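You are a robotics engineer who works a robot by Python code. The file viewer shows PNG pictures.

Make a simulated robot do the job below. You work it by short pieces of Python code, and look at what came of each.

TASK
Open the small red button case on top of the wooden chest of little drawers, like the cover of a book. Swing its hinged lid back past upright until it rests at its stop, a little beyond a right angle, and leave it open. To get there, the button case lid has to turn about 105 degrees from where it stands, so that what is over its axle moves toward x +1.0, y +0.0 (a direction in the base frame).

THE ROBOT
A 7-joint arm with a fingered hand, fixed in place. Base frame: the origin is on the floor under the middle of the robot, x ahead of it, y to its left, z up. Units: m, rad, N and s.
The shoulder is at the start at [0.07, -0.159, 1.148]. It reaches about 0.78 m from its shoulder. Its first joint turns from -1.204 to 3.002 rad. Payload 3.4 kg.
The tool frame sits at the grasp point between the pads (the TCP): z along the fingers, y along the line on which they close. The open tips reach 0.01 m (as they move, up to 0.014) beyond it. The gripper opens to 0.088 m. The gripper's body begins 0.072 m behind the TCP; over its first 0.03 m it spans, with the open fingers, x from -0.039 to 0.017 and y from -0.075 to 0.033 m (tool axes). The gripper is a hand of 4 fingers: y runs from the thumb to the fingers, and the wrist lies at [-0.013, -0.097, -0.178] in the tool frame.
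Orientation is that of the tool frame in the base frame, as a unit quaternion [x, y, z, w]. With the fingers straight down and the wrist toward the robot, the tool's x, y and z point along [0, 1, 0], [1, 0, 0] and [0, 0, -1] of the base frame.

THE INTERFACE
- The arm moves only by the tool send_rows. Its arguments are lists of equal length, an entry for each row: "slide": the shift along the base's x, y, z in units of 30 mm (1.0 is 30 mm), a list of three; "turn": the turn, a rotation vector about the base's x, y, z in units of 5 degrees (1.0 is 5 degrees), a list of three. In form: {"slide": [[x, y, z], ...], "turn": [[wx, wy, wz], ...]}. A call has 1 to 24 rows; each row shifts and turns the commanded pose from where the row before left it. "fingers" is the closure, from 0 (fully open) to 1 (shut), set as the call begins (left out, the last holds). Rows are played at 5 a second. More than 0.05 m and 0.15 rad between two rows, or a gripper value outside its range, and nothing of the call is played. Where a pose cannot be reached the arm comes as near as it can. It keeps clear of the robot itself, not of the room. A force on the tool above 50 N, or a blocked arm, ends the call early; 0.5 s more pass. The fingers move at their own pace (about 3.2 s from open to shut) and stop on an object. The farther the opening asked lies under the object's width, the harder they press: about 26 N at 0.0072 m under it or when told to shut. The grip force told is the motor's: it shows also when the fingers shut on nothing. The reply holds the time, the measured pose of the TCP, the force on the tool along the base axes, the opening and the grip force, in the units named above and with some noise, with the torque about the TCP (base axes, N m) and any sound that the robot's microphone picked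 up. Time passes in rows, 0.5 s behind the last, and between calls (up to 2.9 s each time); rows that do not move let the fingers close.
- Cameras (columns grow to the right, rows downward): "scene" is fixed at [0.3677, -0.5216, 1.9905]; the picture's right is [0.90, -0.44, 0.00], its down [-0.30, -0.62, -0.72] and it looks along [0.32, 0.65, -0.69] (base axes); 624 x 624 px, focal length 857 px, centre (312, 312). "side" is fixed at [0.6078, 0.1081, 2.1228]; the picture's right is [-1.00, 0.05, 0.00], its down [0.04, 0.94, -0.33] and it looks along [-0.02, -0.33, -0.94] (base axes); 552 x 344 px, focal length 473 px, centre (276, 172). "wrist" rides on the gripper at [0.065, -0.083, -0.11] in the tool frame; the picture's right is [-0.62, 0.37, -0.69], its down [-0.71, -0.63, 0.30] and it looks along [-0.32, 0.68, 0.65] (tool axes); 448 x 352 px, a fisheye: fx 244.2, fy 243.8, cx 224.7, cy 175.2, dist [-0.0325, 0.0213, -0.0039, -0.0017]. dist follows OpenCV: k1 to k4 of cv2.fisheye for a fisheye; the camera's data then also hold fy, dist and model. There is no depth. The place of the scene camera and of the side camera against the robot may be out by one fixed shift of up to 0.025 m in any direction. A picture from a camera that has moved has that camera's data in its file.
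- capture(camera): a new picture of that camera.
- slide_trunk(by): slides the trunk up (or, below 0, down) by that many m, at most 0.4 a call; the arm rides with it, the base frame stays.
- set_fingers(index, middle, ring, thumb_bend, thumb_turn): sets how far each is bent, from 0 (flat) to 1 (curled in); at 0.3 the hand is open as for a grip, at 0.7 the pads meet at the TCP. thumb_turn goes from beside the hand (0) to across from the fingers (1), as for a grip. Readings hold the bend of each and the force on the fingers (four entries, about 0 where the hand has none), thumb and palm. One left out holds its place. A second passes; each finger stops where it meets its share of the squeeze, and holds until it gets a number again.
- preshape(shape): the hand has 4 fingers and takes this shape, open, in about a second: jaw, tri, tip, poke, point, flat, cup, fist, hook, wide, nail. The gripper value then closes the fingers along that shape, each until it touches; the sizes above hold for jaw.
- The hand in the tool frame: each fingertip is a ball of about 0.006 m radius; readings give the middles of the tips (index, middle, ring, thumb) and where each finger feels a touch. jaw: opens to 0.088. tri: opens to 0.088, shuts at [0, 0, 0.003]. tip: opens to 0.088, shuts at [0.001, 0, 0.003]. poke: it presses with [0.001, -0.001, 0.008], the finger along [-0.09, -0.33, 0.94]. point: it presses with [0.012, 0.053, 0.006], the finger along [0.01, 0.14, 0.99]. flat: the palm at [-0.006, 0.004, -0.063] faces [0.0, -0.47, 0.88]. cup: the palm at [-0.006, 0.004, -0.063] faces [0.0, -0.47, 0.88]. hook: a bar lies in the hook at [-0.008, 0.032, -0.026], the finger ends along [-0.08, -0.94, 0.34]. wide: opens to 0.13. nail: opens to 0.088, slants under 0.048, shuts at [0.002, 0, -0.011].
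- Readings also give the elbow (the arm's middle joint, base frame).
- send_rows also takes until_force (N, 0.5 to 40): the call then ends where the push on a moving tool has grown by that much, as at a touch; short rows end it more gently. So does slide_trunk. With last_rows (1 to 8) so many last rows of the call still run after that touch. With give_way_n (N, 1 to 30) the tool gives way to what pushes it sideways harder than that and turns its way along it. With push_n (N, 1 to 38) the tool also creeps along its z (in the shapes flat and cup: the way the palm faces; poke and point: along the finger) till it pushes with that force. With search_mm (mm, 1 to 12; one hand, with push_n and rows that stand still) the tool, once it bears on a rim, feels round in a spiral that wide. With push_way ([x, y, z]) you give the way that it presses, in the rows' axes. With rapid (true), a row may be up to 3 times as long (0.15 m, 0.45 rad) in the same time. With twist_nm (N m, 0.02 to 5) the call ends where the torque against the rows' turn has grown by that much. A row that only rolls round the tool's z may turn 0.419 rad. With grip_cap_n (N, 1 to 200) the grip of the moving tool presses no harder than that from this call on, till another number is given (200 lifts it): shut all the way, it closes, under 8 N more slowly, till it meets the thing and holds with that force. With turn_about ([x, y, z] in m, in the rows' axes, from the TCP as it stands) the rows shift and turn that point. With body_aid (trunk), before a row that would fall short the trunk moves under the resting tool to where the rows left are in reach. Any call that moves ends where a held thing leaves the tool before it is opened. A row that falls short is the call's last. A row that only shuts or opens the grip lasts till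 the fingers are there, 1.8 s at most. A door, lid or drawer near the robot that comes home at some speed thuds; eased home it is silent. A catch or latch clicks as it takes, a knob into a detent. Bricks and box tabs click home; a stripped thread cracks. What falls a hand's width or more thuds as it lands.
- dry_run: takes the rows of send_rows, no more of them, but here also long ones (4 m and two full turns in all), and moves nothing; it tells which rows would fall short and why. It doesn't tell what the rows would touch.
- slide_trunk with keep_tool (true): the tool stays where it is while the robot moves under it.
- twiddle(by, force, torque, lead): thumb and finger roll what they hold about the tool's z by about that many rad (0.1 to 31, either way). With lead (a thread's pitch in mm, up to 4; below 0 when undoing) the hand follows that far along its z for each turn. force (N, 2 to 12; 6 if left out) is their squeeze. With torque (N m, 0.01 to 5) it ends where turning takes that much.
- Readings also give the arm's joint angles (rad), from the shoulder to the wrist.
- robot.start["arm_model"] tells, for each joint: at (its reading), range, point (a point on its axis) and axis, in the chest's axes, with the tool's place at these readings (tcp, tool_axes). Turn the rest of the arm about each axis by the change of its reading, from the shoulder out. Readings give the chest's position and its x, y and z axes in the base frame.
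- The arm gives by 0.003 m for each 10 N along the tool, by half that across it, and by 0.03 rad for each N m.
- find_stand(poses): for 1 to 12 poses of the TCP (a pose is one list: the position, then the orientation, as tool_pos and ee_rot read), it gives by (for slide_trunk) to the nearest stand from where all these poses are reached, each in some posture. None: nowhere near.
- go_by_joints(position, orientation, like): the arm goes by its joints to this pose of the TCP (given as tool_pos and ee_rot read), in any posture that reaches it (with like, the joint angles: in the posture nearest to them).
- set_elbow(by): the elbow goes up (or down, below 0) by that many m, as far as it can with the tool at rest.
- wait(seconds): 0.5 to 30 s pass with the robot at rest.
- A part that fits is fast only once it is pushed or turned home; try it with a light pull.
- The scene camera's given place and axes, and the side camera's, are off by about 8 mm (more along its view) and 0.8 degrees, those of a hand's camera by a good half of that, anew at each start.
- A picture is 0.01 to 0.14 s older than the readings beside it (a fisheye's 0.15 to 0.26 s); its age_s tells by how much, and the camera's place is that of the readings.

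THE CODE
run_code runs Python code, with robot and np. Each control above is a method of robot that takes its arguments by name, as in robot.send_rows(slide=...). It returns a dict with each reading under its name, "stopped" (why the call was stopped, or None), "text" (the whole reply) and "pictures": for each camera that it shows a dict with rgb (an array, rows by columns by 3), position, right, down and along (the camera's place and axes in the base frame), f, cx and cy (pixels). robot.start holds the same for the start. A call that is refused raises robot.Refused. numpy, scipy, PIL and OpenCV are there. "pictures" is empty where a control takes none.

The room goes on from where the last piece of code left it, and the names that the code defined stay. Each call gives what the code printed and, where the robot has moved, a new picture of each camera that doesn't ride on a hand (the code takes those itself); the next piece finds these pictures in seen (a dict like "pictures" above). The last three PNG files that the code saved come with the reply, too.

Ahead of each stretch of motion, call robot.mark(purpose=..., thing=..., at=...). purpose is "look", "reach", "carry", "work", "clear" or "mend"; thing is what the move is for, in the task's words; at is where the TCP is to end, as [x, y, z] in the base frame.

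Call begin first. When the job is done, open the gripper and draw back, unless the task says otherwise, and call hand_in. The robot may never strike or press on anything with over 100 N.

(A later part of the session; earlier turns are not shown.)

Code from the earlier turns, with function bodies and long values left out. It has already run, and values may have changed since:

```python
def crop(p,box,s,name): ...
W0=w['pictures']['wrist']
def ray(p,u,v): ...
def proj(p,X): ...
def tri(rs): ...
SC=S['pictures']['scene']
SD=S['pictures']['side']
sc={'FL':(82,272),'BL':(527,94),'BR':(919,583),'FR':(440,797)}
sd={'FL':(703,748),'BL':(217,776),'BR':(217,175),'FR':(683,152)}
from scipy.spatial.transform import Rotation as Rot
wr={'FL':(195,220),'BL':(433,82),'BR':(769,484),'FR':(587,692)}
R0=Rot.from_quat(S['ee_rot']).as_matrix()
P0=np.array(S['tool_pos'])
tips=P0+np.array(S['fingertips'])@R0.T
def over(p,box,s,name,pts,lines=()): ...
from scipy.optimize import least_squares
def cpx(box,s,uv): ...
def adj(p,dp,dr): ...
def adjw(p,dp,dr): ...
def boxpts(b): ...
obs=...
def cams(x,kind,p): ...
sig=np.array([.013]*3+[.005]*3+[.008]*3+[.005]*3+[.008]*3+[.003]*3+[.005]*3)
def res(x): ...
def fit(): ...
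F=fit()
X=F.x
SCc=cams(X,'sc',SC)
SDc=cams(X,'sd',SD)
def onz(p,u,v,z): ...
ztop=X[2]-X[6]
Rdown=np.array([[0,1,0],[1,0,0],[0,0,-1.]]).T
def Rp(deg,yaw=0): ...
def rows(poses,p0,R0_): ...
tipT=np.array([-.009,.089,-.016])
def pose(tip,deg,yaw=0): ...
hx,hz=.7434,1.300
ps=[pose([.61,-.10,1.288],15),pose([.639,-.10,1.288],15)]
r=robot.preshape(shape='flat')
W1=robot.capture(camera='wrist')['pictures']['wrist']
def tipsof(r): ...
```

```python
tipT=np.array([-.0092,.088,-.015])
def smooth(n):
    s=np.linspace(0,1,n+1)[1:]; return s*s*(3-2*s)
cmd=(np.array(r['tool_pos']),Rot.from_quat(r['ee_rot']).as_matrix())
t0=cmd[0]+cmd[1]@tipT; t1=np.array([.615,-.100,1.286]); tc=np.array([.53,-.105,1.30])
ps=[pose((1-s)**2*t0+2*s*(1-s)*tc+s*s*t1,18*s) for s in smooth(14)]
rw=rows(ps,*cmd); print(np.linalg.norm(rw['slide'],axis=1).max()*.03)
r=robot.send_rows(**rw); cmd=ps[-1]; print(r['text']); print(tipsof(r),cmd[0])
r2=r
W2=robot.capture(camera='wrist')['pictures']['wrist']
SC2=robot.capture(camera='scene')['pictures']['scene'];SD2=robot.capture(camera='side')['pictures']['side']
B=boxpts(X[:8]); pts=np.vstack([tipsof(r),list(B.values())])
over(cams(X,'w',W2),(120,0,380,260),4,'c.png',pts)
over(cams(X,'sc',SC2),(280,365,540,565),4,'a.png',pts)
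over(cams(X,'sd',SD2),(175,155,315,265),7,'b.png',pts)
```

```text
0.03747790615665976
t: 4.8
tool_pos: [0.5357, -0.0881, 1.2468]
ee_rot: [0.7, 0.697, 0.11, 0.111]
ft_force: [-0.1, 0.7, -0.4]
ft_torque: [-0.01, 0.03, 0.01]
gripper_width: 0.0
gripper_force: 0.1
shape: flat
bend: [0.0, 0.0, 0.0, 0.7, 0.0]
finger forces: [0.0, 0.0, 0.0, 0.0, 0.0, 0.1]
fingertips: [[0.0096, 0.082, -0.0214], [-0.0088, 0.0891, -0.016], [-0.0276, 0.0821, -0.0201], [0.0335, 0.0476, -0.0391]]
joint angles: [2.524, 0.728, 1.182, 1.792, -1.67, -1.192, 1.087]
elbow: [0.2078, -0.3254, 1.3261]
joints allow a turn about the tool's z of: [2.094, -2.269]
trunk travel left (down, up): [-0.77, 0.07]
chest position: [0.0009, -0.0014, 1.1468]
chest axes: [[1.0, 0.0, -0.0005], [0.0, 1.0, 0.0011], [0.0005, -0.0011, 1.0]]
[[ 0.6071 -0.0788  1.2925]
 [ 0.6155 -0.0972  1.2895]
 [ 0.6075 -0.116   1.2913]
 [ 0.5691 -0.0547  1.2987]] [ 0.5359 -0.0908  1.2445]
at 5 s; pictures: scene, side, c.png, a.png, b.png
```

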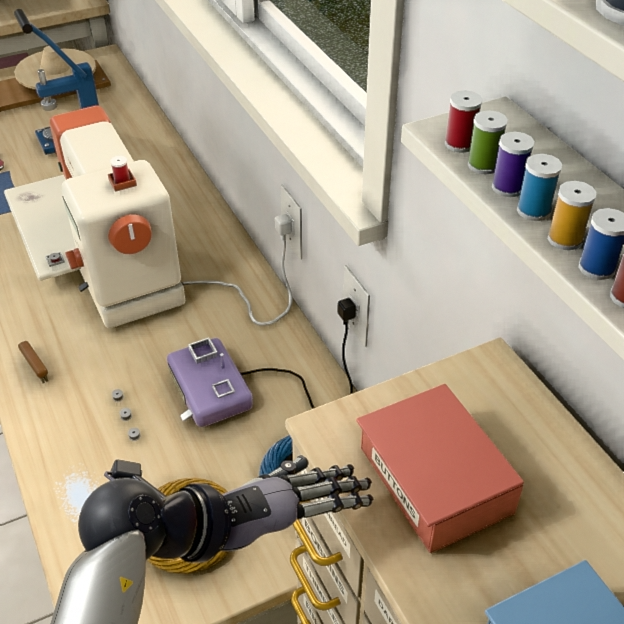

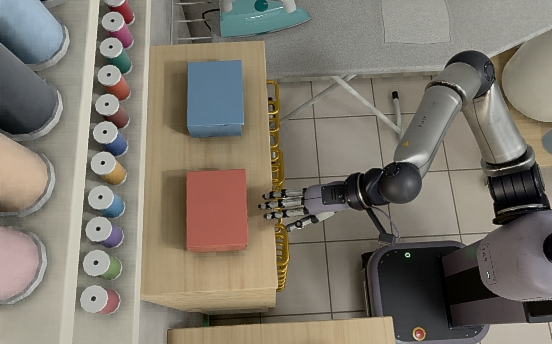

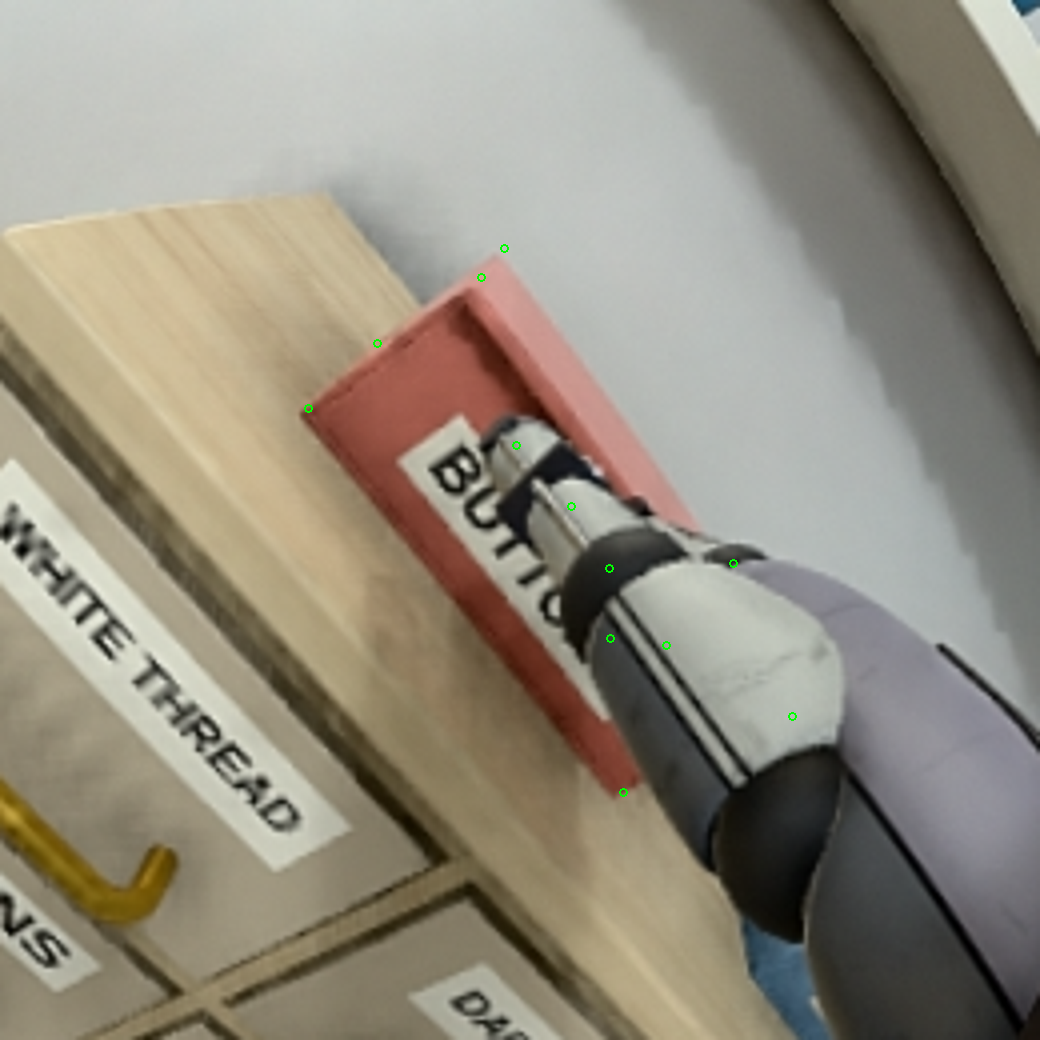

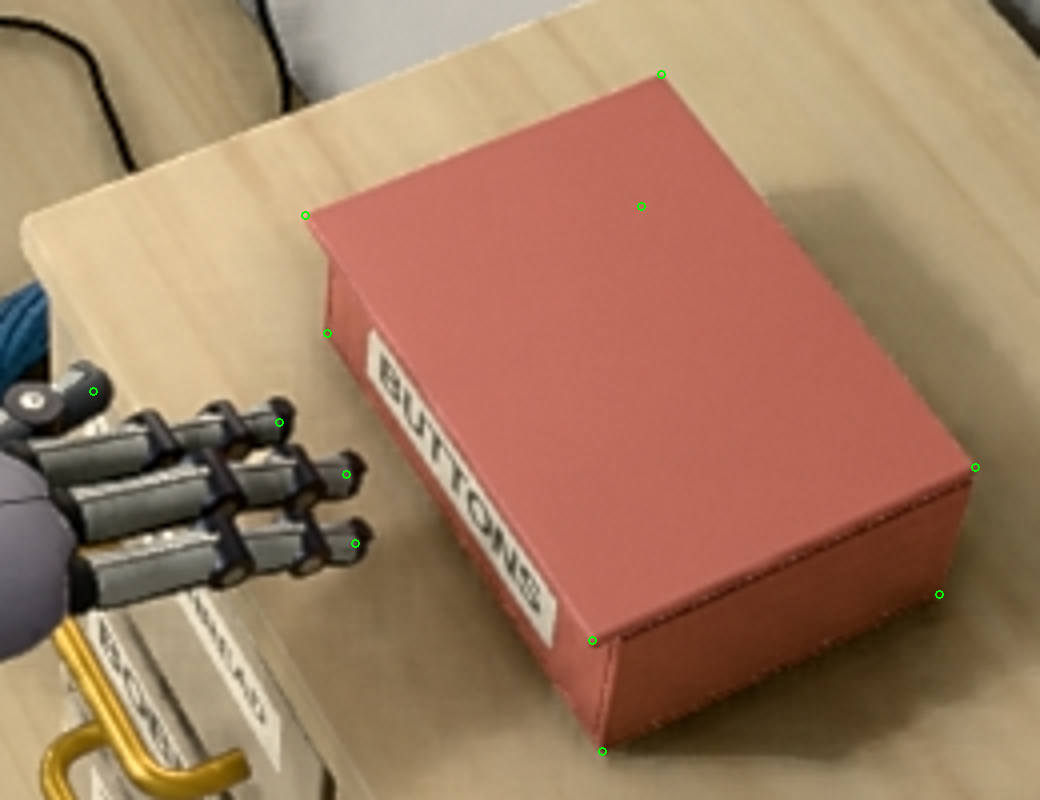

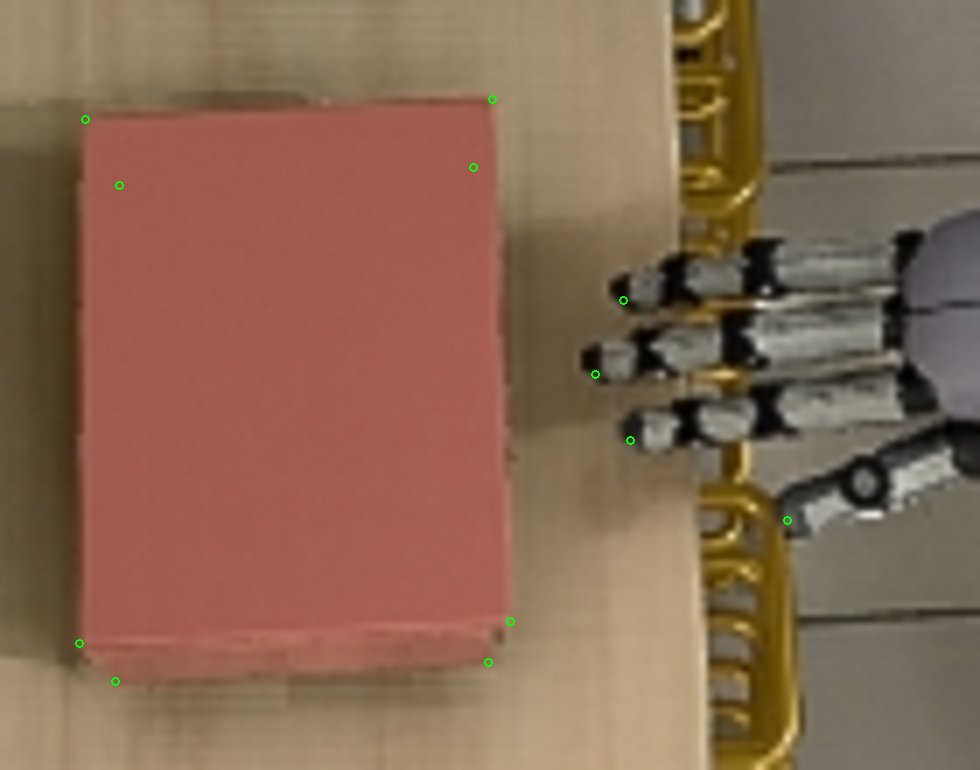

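```python
T2=tipsof(r2)
for k,v in dict(FL=(475,283),BL=(498,255),fl=(300,414),fr=(619,797)).items(): obs.append(('w',W2,k,cpx((120,0),4,v),.8))
for i,v in enumerate([(277,417),(346,472),(353,539),(90,385)]): obs.append(('sc',SC2,T2[i],cpx((280,365),4,v),.8))
for i,v in enumerate([(643,432),(606,362),(633,290),(795,513)]): obs.append(('sd',SD2,T2[i],cpx((175,155),7,v),.8))
F=fit(); X=F.x; print(F.fun.round(1))
print(W2['position'],np.array(r2['tool_pos'])+Rot.from_quat(r2['ee_rot']).apply([.065,-.083,-.11]))
crop(W2,(185,50,275,140),11,'c.png')
crop(SC2,(405,500,465,560),16,'a.png')
```

```text
box [ 0.6402 -0.1001  1.2997  0.1056  0.1366  0.0008  0.0539  0.0083] 
sd  [0.0005 0.0004 0.0006 0.0005 0.0005 0.0038 0.0005 0.0005] 
cam [-0.0045  0.0164 -0.0127 -0.0005  0.0028 -0.0008 -0.0004  0.0038 -0.0012
 -0.0002 -0.0003 -0.0011  0.0019  0.0048 -0.0062  0.0011  0.0014 -0.003
  0.0021  0.0002 -0.0005] cost 24.358393902467558
[ 0.2 -1.2  0.3 -0.3  0.4  0.6  0.2  1.7  0.8  1.1 -0.2 -0.1 -0.9 -2.
  0.3  0.3 -1.1 -0.3  0.2  0.2  0.2  0.2  0.2 -0.4  1.7 -1.3 -0.8 -0.1
 -0.2  0.1  0.8  1.1  1.9 -0.1 -0.5 -0.4 -1.  -0.2  0.1 -1.3  0.8 -0.9
  0.  -0.2  1.   0.9  0.1  0.  -0.   0.6  0.2 -0.3 -0.9 -0.   0.3 -1.1
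  0.4 -0.2 -1.2 -0.6 -0.2  0.6 -0.9 -0.4 -0.4  0.1  0.2  0.8 -1.1  0.5
 -0.9  1.3 -0.7  0.9 -0.3  0.4 -0.3  1.3 -1.  -0.1  0.6 -0.2 -0.1  0.5
 -0.1 -0.  -0.1 -0.2  0.2  0.6 -0.8  0.4  0.5 -1.   0.4  0.  -0.1]
[ 0.4241 -0.0246  1.3265] [ 0.4231 -0.0225  1.3258]
at 5 s; pictures: c.png, a.png
```

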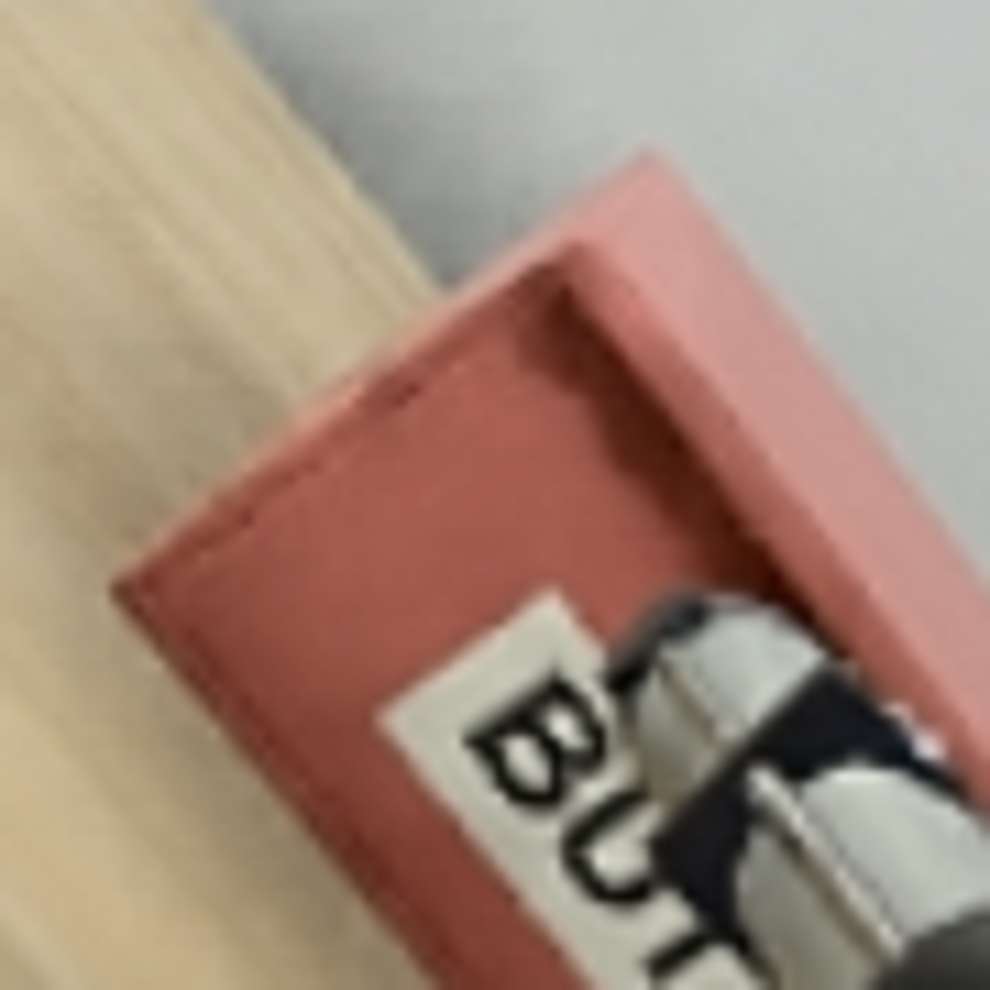

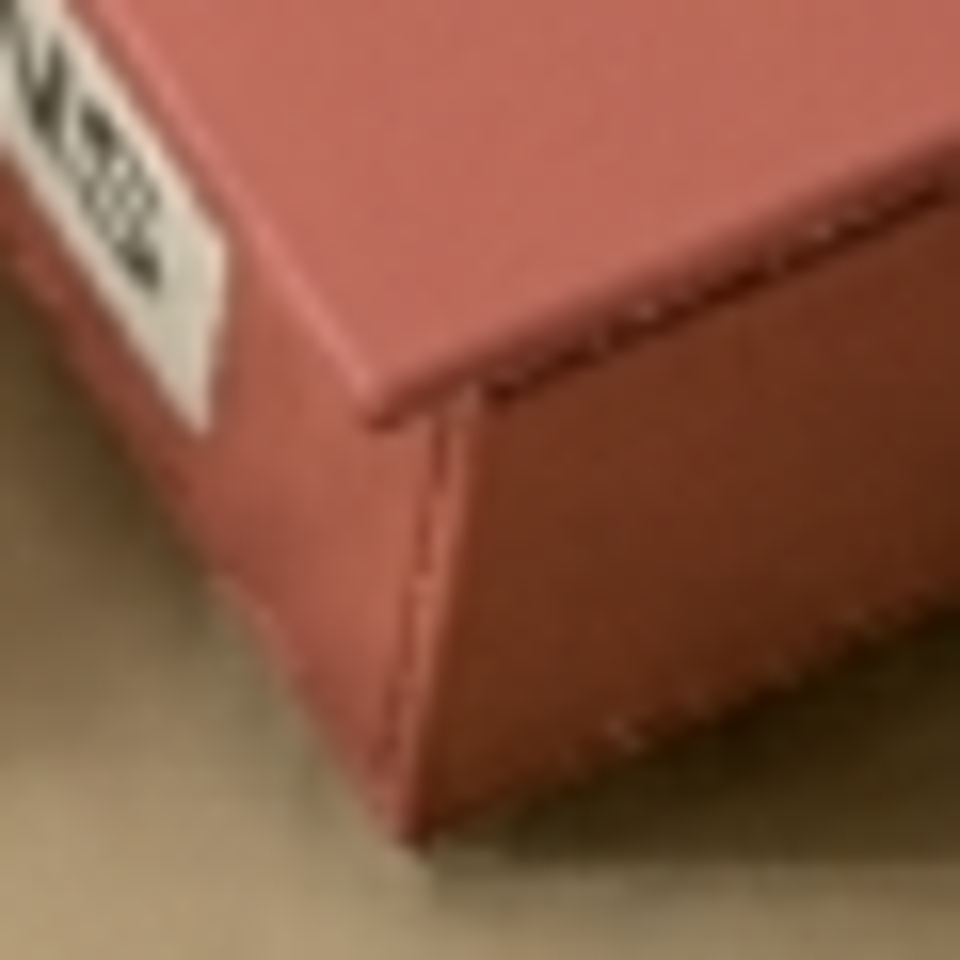

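```python
tipT=np.array(r2['fingertips'][1])
yc=-.098
cmd=pose(T2[1],18)
ps=[pose([x,yc,z],18) for x,z in [(.620,1.2875),(.625,1.286),(.630,1.285),(.635,1.285),(.6385,1.285),(.6405,1.2855)]]
robot.mark(purpose='reach',thing='button case lid',at=ps[-1][0].tolist())
r=robot.send_rows(**rows(ps,*cmd),until_force=2.5); cmd=ps[-1]; print(r['text']); t=tipsof(r)[1]; print(t)
hx,hz=.7458,1.2975
def arc(a,rad,off=.0065):
    t=np.radians(a); return [hx-rad*np.cos(t)-off*np.sin(t),yc,hz+rad*np.sin(t)-off*np.cos(t)]
if r['stopped'] is None and abs(t[0]-.6405)<.0015:
    ps=[pose([x,yc,z],18) for x,z in [(.6408,1.289),(.641,1.293),(.6413,1.297),(.642,1.301),(.6435,1.305)]]
    ps+=[pose(arc(a,rad),18+.17*(a-8)) for a,rad in [(11,.100),(14,.098),(17,.096),(20,.095)]]
    robot.mark(purpose='work',thing='button case lid',at=ps[-1][0].tolist())
    r=robot.send_rows(**rows(ps,*cmd),until_force=6); cmd=ps[-1]; print(r['text']); print(tipsof(r)[1],arc(20,.095))
def look():
    global Wn,SCn,SDn
    Wn=robot.capture(camera='wrist')['pictures']['wrist']
    SCn=robot.capture(camera='scene')['pictures']['scene'];SDn=robot.capture(camera='side')['pictures']['side']
    B=boxpts(X[:8]); pts=np.vstack([tipsof(r),list(B.values())])
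    over(cams(X,'w',Wn),(80,0,380,300),3,'c.png',pts)
    over(cams(X,'sc',SCn),(310,285,590,565),4,'a.png',pts)
    over(cams(X,'sd',SDn),(150,155,300,285),7,'b.png',pts)
look()
```

```text
t: 6.5
tool_pos: [0.562, -0.0888, 1.2427]
ee_rot: [0.7, 0.697, 0.11, 0.111]
ft_force: [0.1, -0.4, -0.1]
ft_torque: [0.0, -0.01, -0.02]
gripper_width: 0.0
gripper_force: 0.2
shape: flat
bend: [0.0, 0.0, 0.0, 0.7, 0.0]
finger forces: [0.1, 0.0, 0.0, 0.0, 0.0, 0.0]
fingertips: [[0.0096, 0.082, -0.0214], [-0.0088, 0.0891, -0.016], [-0.0276, 0.0821, -0.0201], [0.0335, 0.0476, -0.0391]]
joint angles: [2.482, 0.684, 1.164, 1.703, -1.676, -1.147, 1.052]
elbow: [0.2226, -0.3151, 1.326]
joints allow a turn about the tool's z of: [1.92, -2.094]
trunk travel left (down, up): [-0.77, 0.07]
chest position: [0.0011, -0.0012, 1.1477]
chest axes: [[1.0, 0.0, -0.0006], [0.0, 1.0, 0.0011], [0.0006, -0.0011, 1.0]]
[ 0.6418 -0.0979  1.2854]
t: 9.0
tool_pos: [0.5776, -0.0884, 1.2771]
ee_rot: [0.696, 0.697, 0.12, 0.122]
ft_force: [0.4, 0.1, -0.1]
ft_torque: [0.02, -0.03, -0.02]
gripper_width: 0.0
gripper_force: 0.2
shape: flat
bend: [0.0, 0.01, 0.0, 0.7, 0.0]
finger forces: [0.0, 0.3, 0.1, 0.0, 0.0, 0.0]
fingertips: [[0.0096, 0.082, -0.0214], [-0.0089, 0.0879, -0.0167], [-0.0276, 0.0821, -0.0201], [0.0335, 0.0476, -0.0391]]
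touch: [-, [-0.0085, 0.0858, -0.028], -, -]
joint angles: [2.492, 0.625, 1.18, 1.566, -1.632, -1.14, 0.96]
elbow: [0.2265, -0.299, 1.3323]
joints allow a turn about the tool's z of: [1.745, -1.745]
trunk travel left (down, up): [-0.77, 0.07]
chest position: [0.001, -0.0012, 1.1477]
chest axes: [[1.0, 0.0, -0.0006], [0.0, 1.0, 0.0011], [0.0006, -0.0011, 1.0]]
[ 0.6547 -0.0971  1.3225] [np.float64(0.6543060700937219), -0.098, np.float64(1.3238839115808303)]
at 9 s; pictures: scene, side, c.png, a.png, b.png
```

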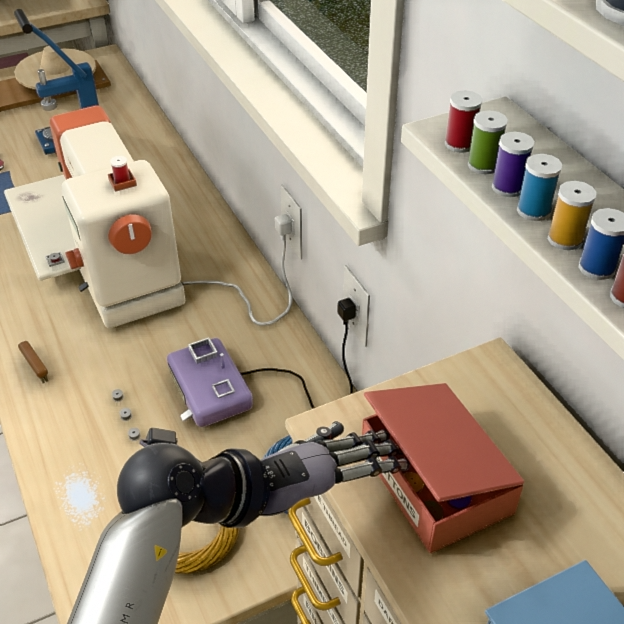

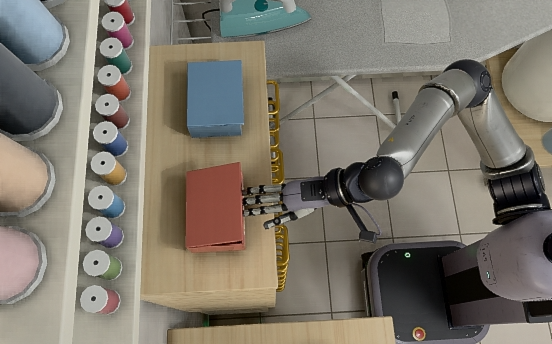

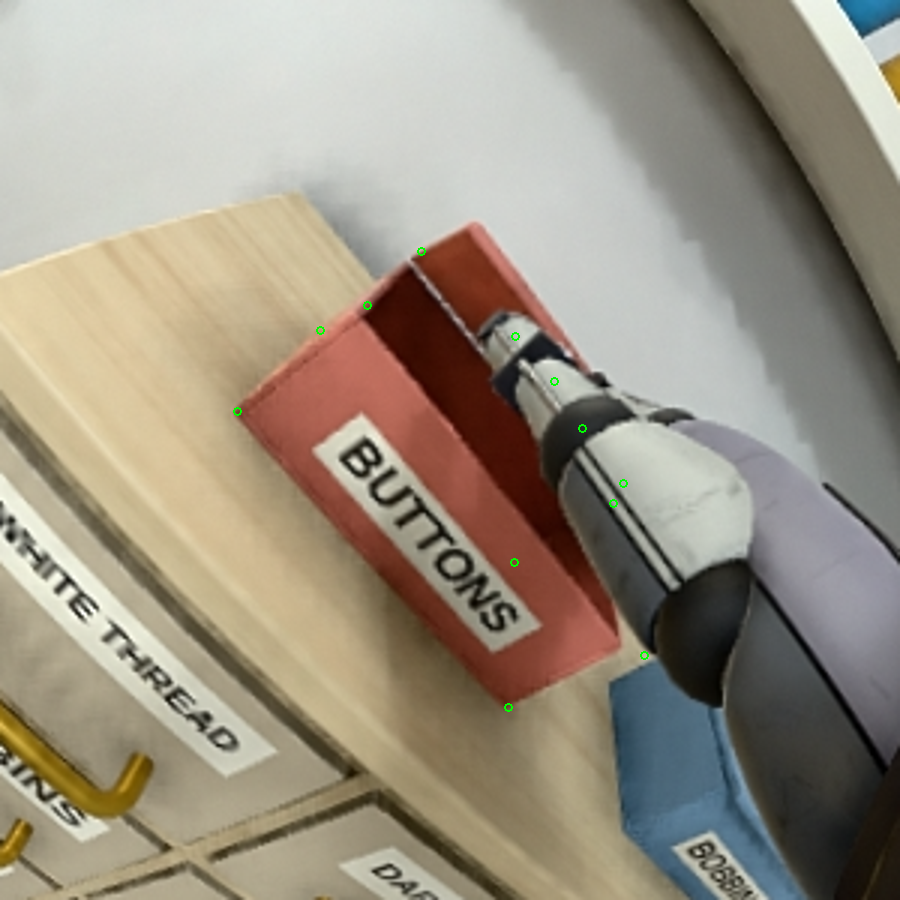

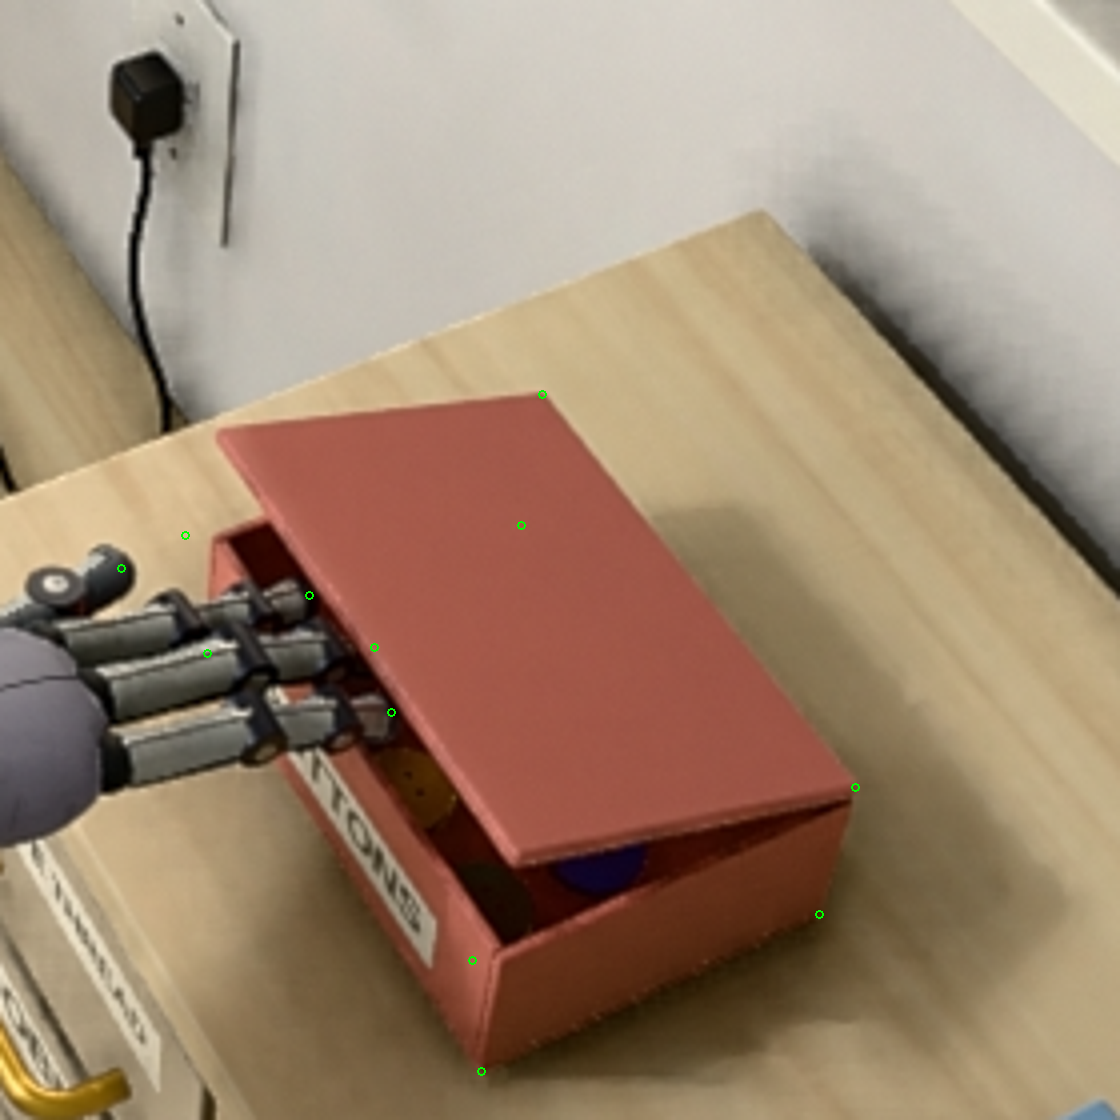

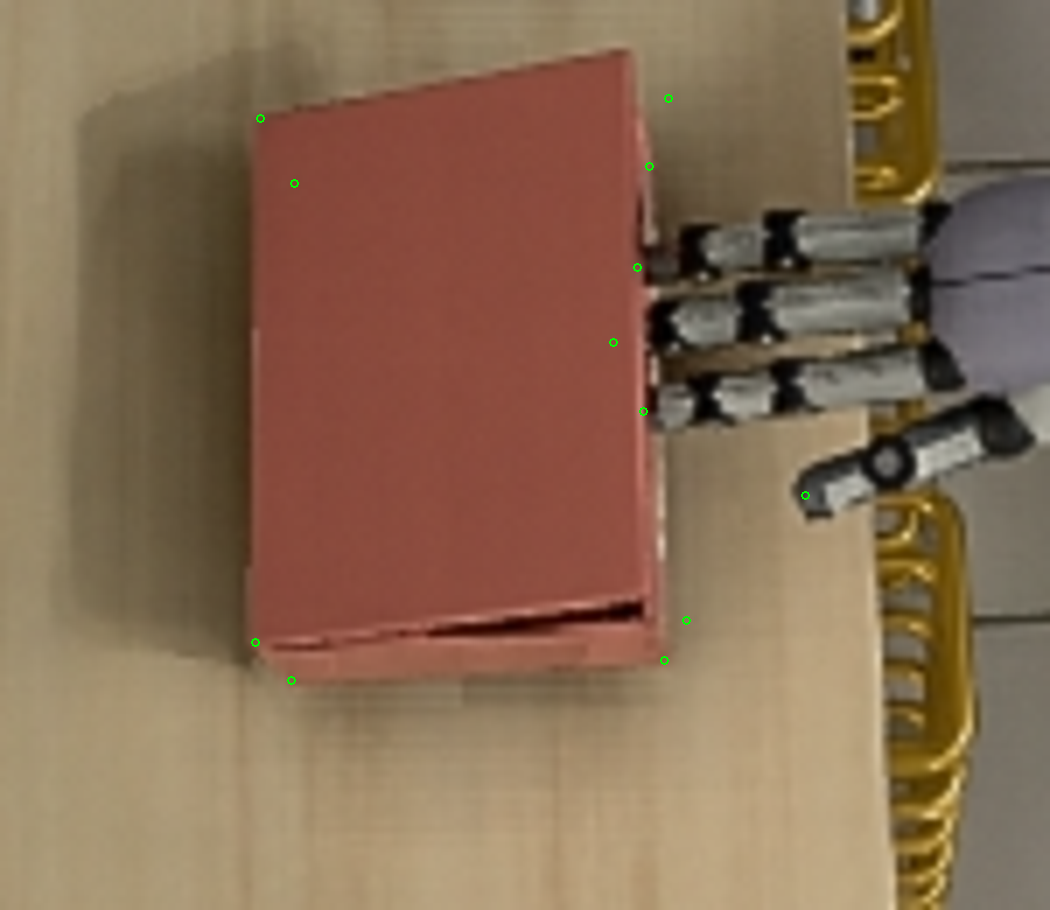

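```python
angs=[23,27,32,37,42,47,52,57,62,67,72,76.5,80.5,84,87,89.5,91.5,93.5,95.5,97,98.5,100]
ps=[pose(arc(a,max(.092,.095-(a-20)*.0002)),18+.17*(a-8)) for a in angs]
rw=rows(ps,*cmd); d=robot.dry_run(**rw)['text']; print(d)
if d.startswith('every row'):
    robot.mark(purpose='work',thing='button case lid',at=ps[-1][0].tolist())
    r=robot.send_rows(**rw,until_force=4); cmd=ps[-1]; print(r['text']); print(tipsof(r)[1],arc(100,.092))
    look()
```

```text
every row is in reach
fingertips at the last pose, as now bent (base frame): [[0.747, -0.079, 1.389], [0.756, -0.098, 1.389], [0.748, -0.116, 1.388], [0.708, -0.055, 1.384]]
t: 15.5
tool_pos: [0.6916, -0.0898, 1.3263]
ee_rot: [0.677, 0.677, 0.205, 0.203]
ft_force: [-0.7, 0.3, 0.1]
ft_torque: [-0.02, 0.01, 0.02]
gripper_width: 0.0
gripper_force: 0.1
shape: flat
bend: [0.0, 0.0, 0.0, 0.7, 0.0]
finger forces: [0.1, 0.2, 0.0, 0.0, 0.0, 0.0]
fingertips: [[0.0096, 0.082, -0.0214], [-0.0089, 0.0886, -0.0166], [-0.0276, 0.0821, -0.0201], [0.0335, 0.0476, -0.0391]]
joint angles: [2.316, 0.401, 1.197, 1.063, -1.747, -0.874, 0.815]
elbow: [0.2726, -0.2415, 1.3232]
joints allow a turn about the tool's z of: [1.047, -0.873]
trunk travel left (down, up): [-0.77, 0.07]
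chest position: [0.0013, -0.0011, 1.1482]
chest axes: [[1.0, 0.0, -0.0008], [0.0, 1.0, 0.001], [0.0008, -0.001, 1.0]]
[ 0.7563 -0.0988  1.3891] [np.float64(0.7553743819507782), -0.098, np.float64(1.3892310264319583)]
at 15 s; pictures: scene, side, c.png, a.png, b.png
```

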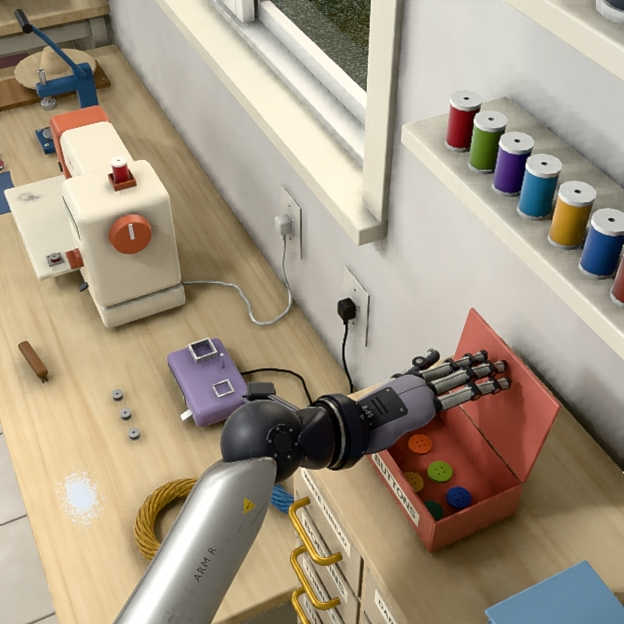

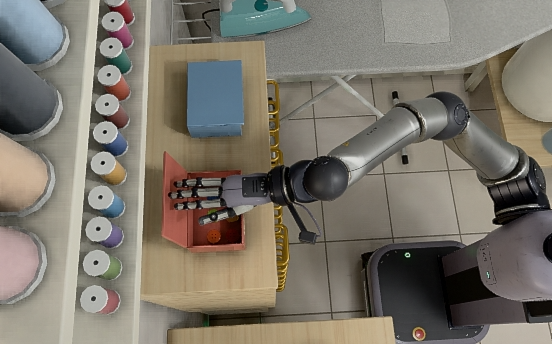

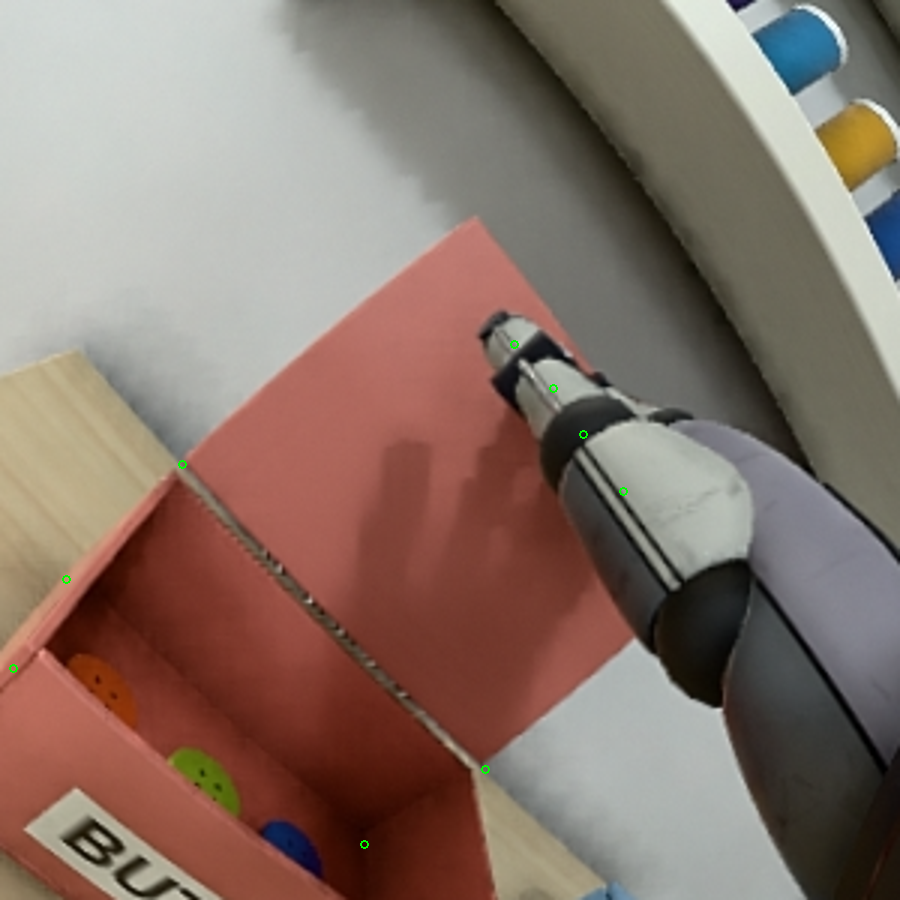

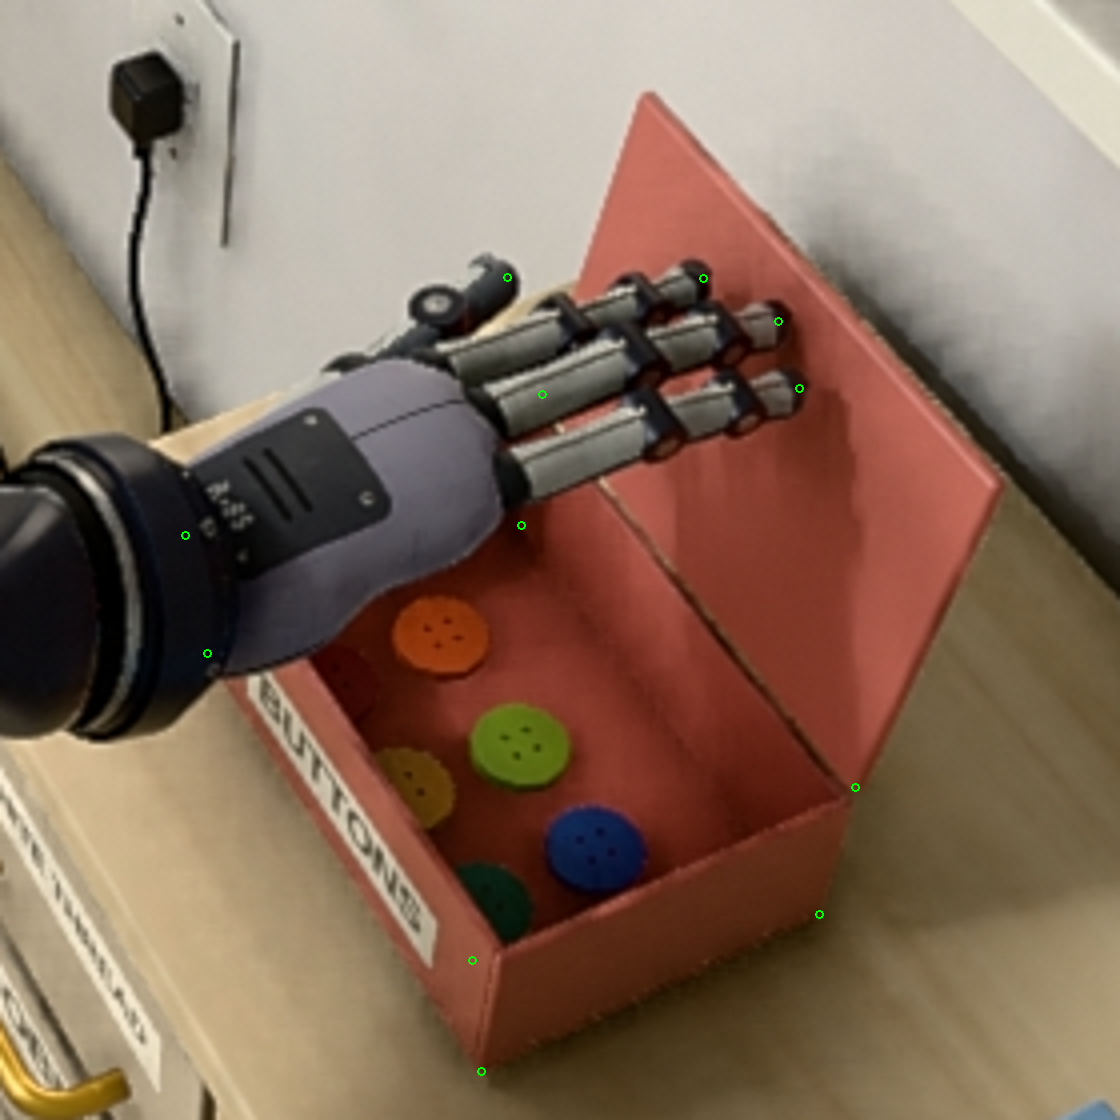

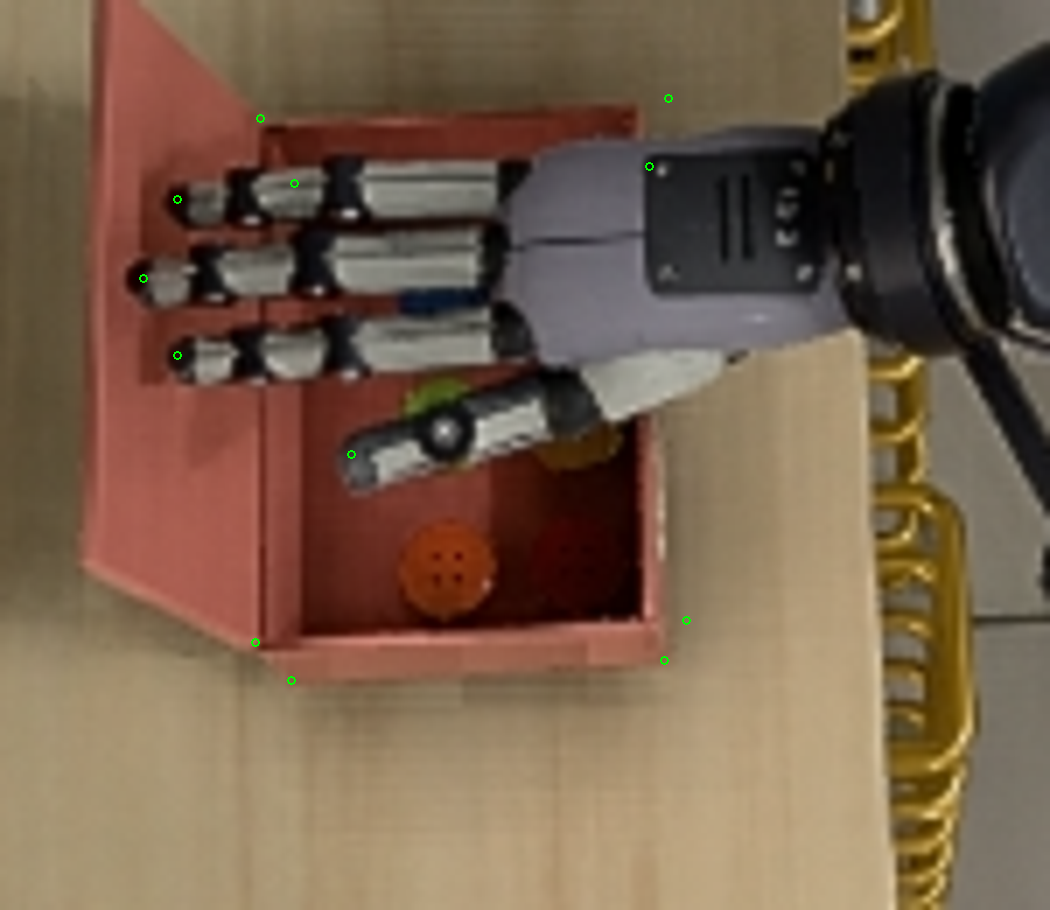

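```python
SCc=cams(X,'sc',SC);SDc=cams(X,'sd',SD)
def lidpts(a,h=(.7458,1.2982),th=.003):
    t=np.radians(a); u=np.array([-np.cos(t),0,np.sin(t)]); n=np.array([np.sin(t),0,np.cos(t)])
    o=np.array([h[0],X[1],h[1]]); e=np.array([0,X[4]/2,0])
    return [o+u*X[3]+n*s*th/2+e*k for k in(1,-1) for s in(1,-1)]
for a in (0,20,21,22,98,100,102,104,105,106):
    L=np.array(lidpts(a)); print(a,((proj(SCc,L)+.5-(310,285))*4).round().ravel(),((proj(SDc,L)+.5-(150,155))*7).round().ravel())
print(tri([ray(SCc,*cpx((310,285),4,(648,92))),ray(SDc,*cpx((150,155),7,(86,566)))]))
SC100,SD100=SCn,SDn
over(SCc|{'rgb':SCn['rgb']},(440,295,580,495),5,'a.png',np.array(lidpts(100)+lidpts(105)))
over(SDc|{'rgb':SDn['rgb']},(145,140,225,260),8,'b.png',np.array(lidpts(100)+lidpts(105)))
```

```text
0 [186. 535. 186. 543. 472. 961. 471. 968.] [686. 620. 686. 623. 668.  99. 669. 103.]
20 [216. 432. 212. 441. 514. 859. 509. 868.] [649. 593. 654. 595. 633.  51. 637.  55.]
21 [218. 427. 214. 436. 518. 854. 512. 863.] [645. 592. 651. 594. 629.  49. 635.  53.]
22 [221. 421. 217. 430. 521. 848. 515. 857.] [642. 591. 647. 593. 626.  47. 631.  51.]
98 [644.  92. 634.  94. 998. 484. 987. 487.] [ 97. 560. 111. 559. 113. -27. 125. -28.]
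100 [ 656.   89.  646.   91. 1011.  480. 1000.  483.] [ 81. 561.  94. 560.  97. -25. 110. -27.]
102 [ 668.   87.  659.   88. 1023.  477. 1013.  479.] [ 65. 563.  78. 561.  82. -23.  95. -25.]
104 [ 680.   85.  671.   86. 1036.  474. 1026.  476.] [ 49. 564.  62. 563.  68. -21.  80. -23.]
105 [ 686.   84.  677.   85. 1042.  472. 1032.  474.] [ 42. 565.  54. 564.  60. -20.  72. -22.]
106 [ 692.   83.  683.   84. 1048.  471. 1038.  473.] [ 34. 566.  47. 565.  53. -19.  65. -21.]
(array([ 0.7645, -0.0308,  1.4006]), [np.float64(0.0003726063072104004), np.float64(0.000372606307210267)])
at 15 s; pictures: a.png, b.png
```

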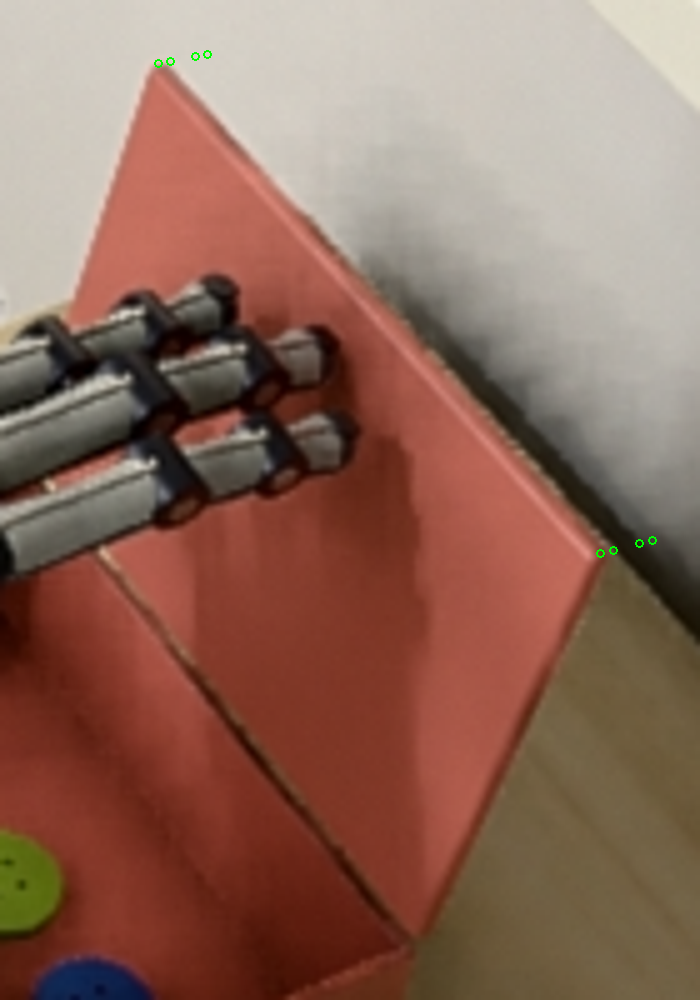

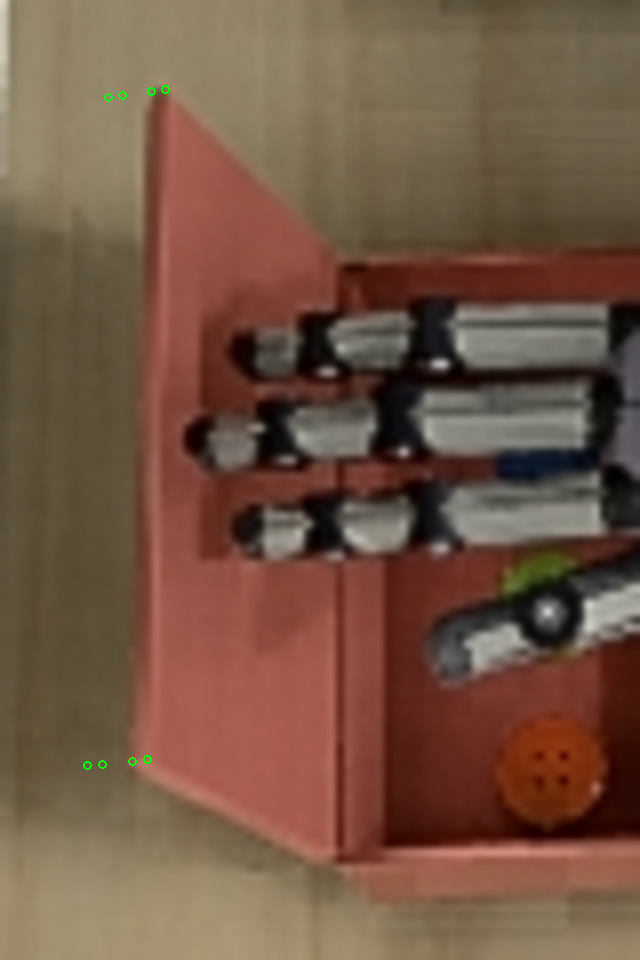

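```python
angs=[101,102,103,104,104.8,105.5,106.1,106.6]
ps=[pose(arc(a,.092),18+.17*(a-8)) for a in angs]
robot.mark(purpose='work',thing='button case lid',at=ps[-1][0].tolist())
r=robot.send_rows(**rows(ps,*cmd),until_force=1.5); cmd=ps[-1]; print(r['text']); print(tipsof(r)[1],arc(106.6,.092))
look()
B=boxpts(X[:8]); pp=np.array(lidpts(100)+lidpts(105)+[B[k] for k in('fr','br','fl','bl','BR')])
over(SCc|{'rgb':SCn['rgb']},(410,295,590,560),4,'a.png',pp)
over(SDc|{'rgb':SDn['rgb']},(145,140,265,260),8,'b.png',pp)
```

```text
t: 17.6
tool_pos: [0.7026, -0.09, 1.3216]
ee_rot: [0.674, 0.677, 0.209, 0.21]
ft_force: [0.7, -0.2, 0.5]
ft_torque: [0.0, -0.02, 0.0]
gripper_width: 0.0
gripper_force: 0.1
shape: flat
bend: [0.0, 0.0, 0.0, 0.7, 0.0]
finger forces: [0.0, 0.3, 0.0, 0.1, 0.1, 0.0]
fingertips: [[0.0096, 0.082, -0.0214], [-0.0089, 0.0886, -0.0166], [-0.0276, 0.0821, -0.0201], [0.0335, 0.0476, -0.0391]]
joint angles: [2.295, 0.379, 1.187, 1.023, -1.756, -0.841, 0.808]
elbow: [0.2792, -0.2365, 1.3188]
joints allow a turn about the tool's z of: [0.873, -0.873]
trunk travel left (down, up): [-0.77, 0.07]
chest position: [0.0013, -0.0011, 1.1482]
chest axes: [[1.0, 0.0, -0.0008], [0.0, 1.0, 0.0009], [0.0008, -0.0009, 1.0]]
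[ 0.7663 -0.0985  1.3854] [np.float64(0.7658542330672342), -0.098, np.float64(1.3875226512389247)]
at 18 s; pictures: scene, side, c.png, a.png, b.png
```

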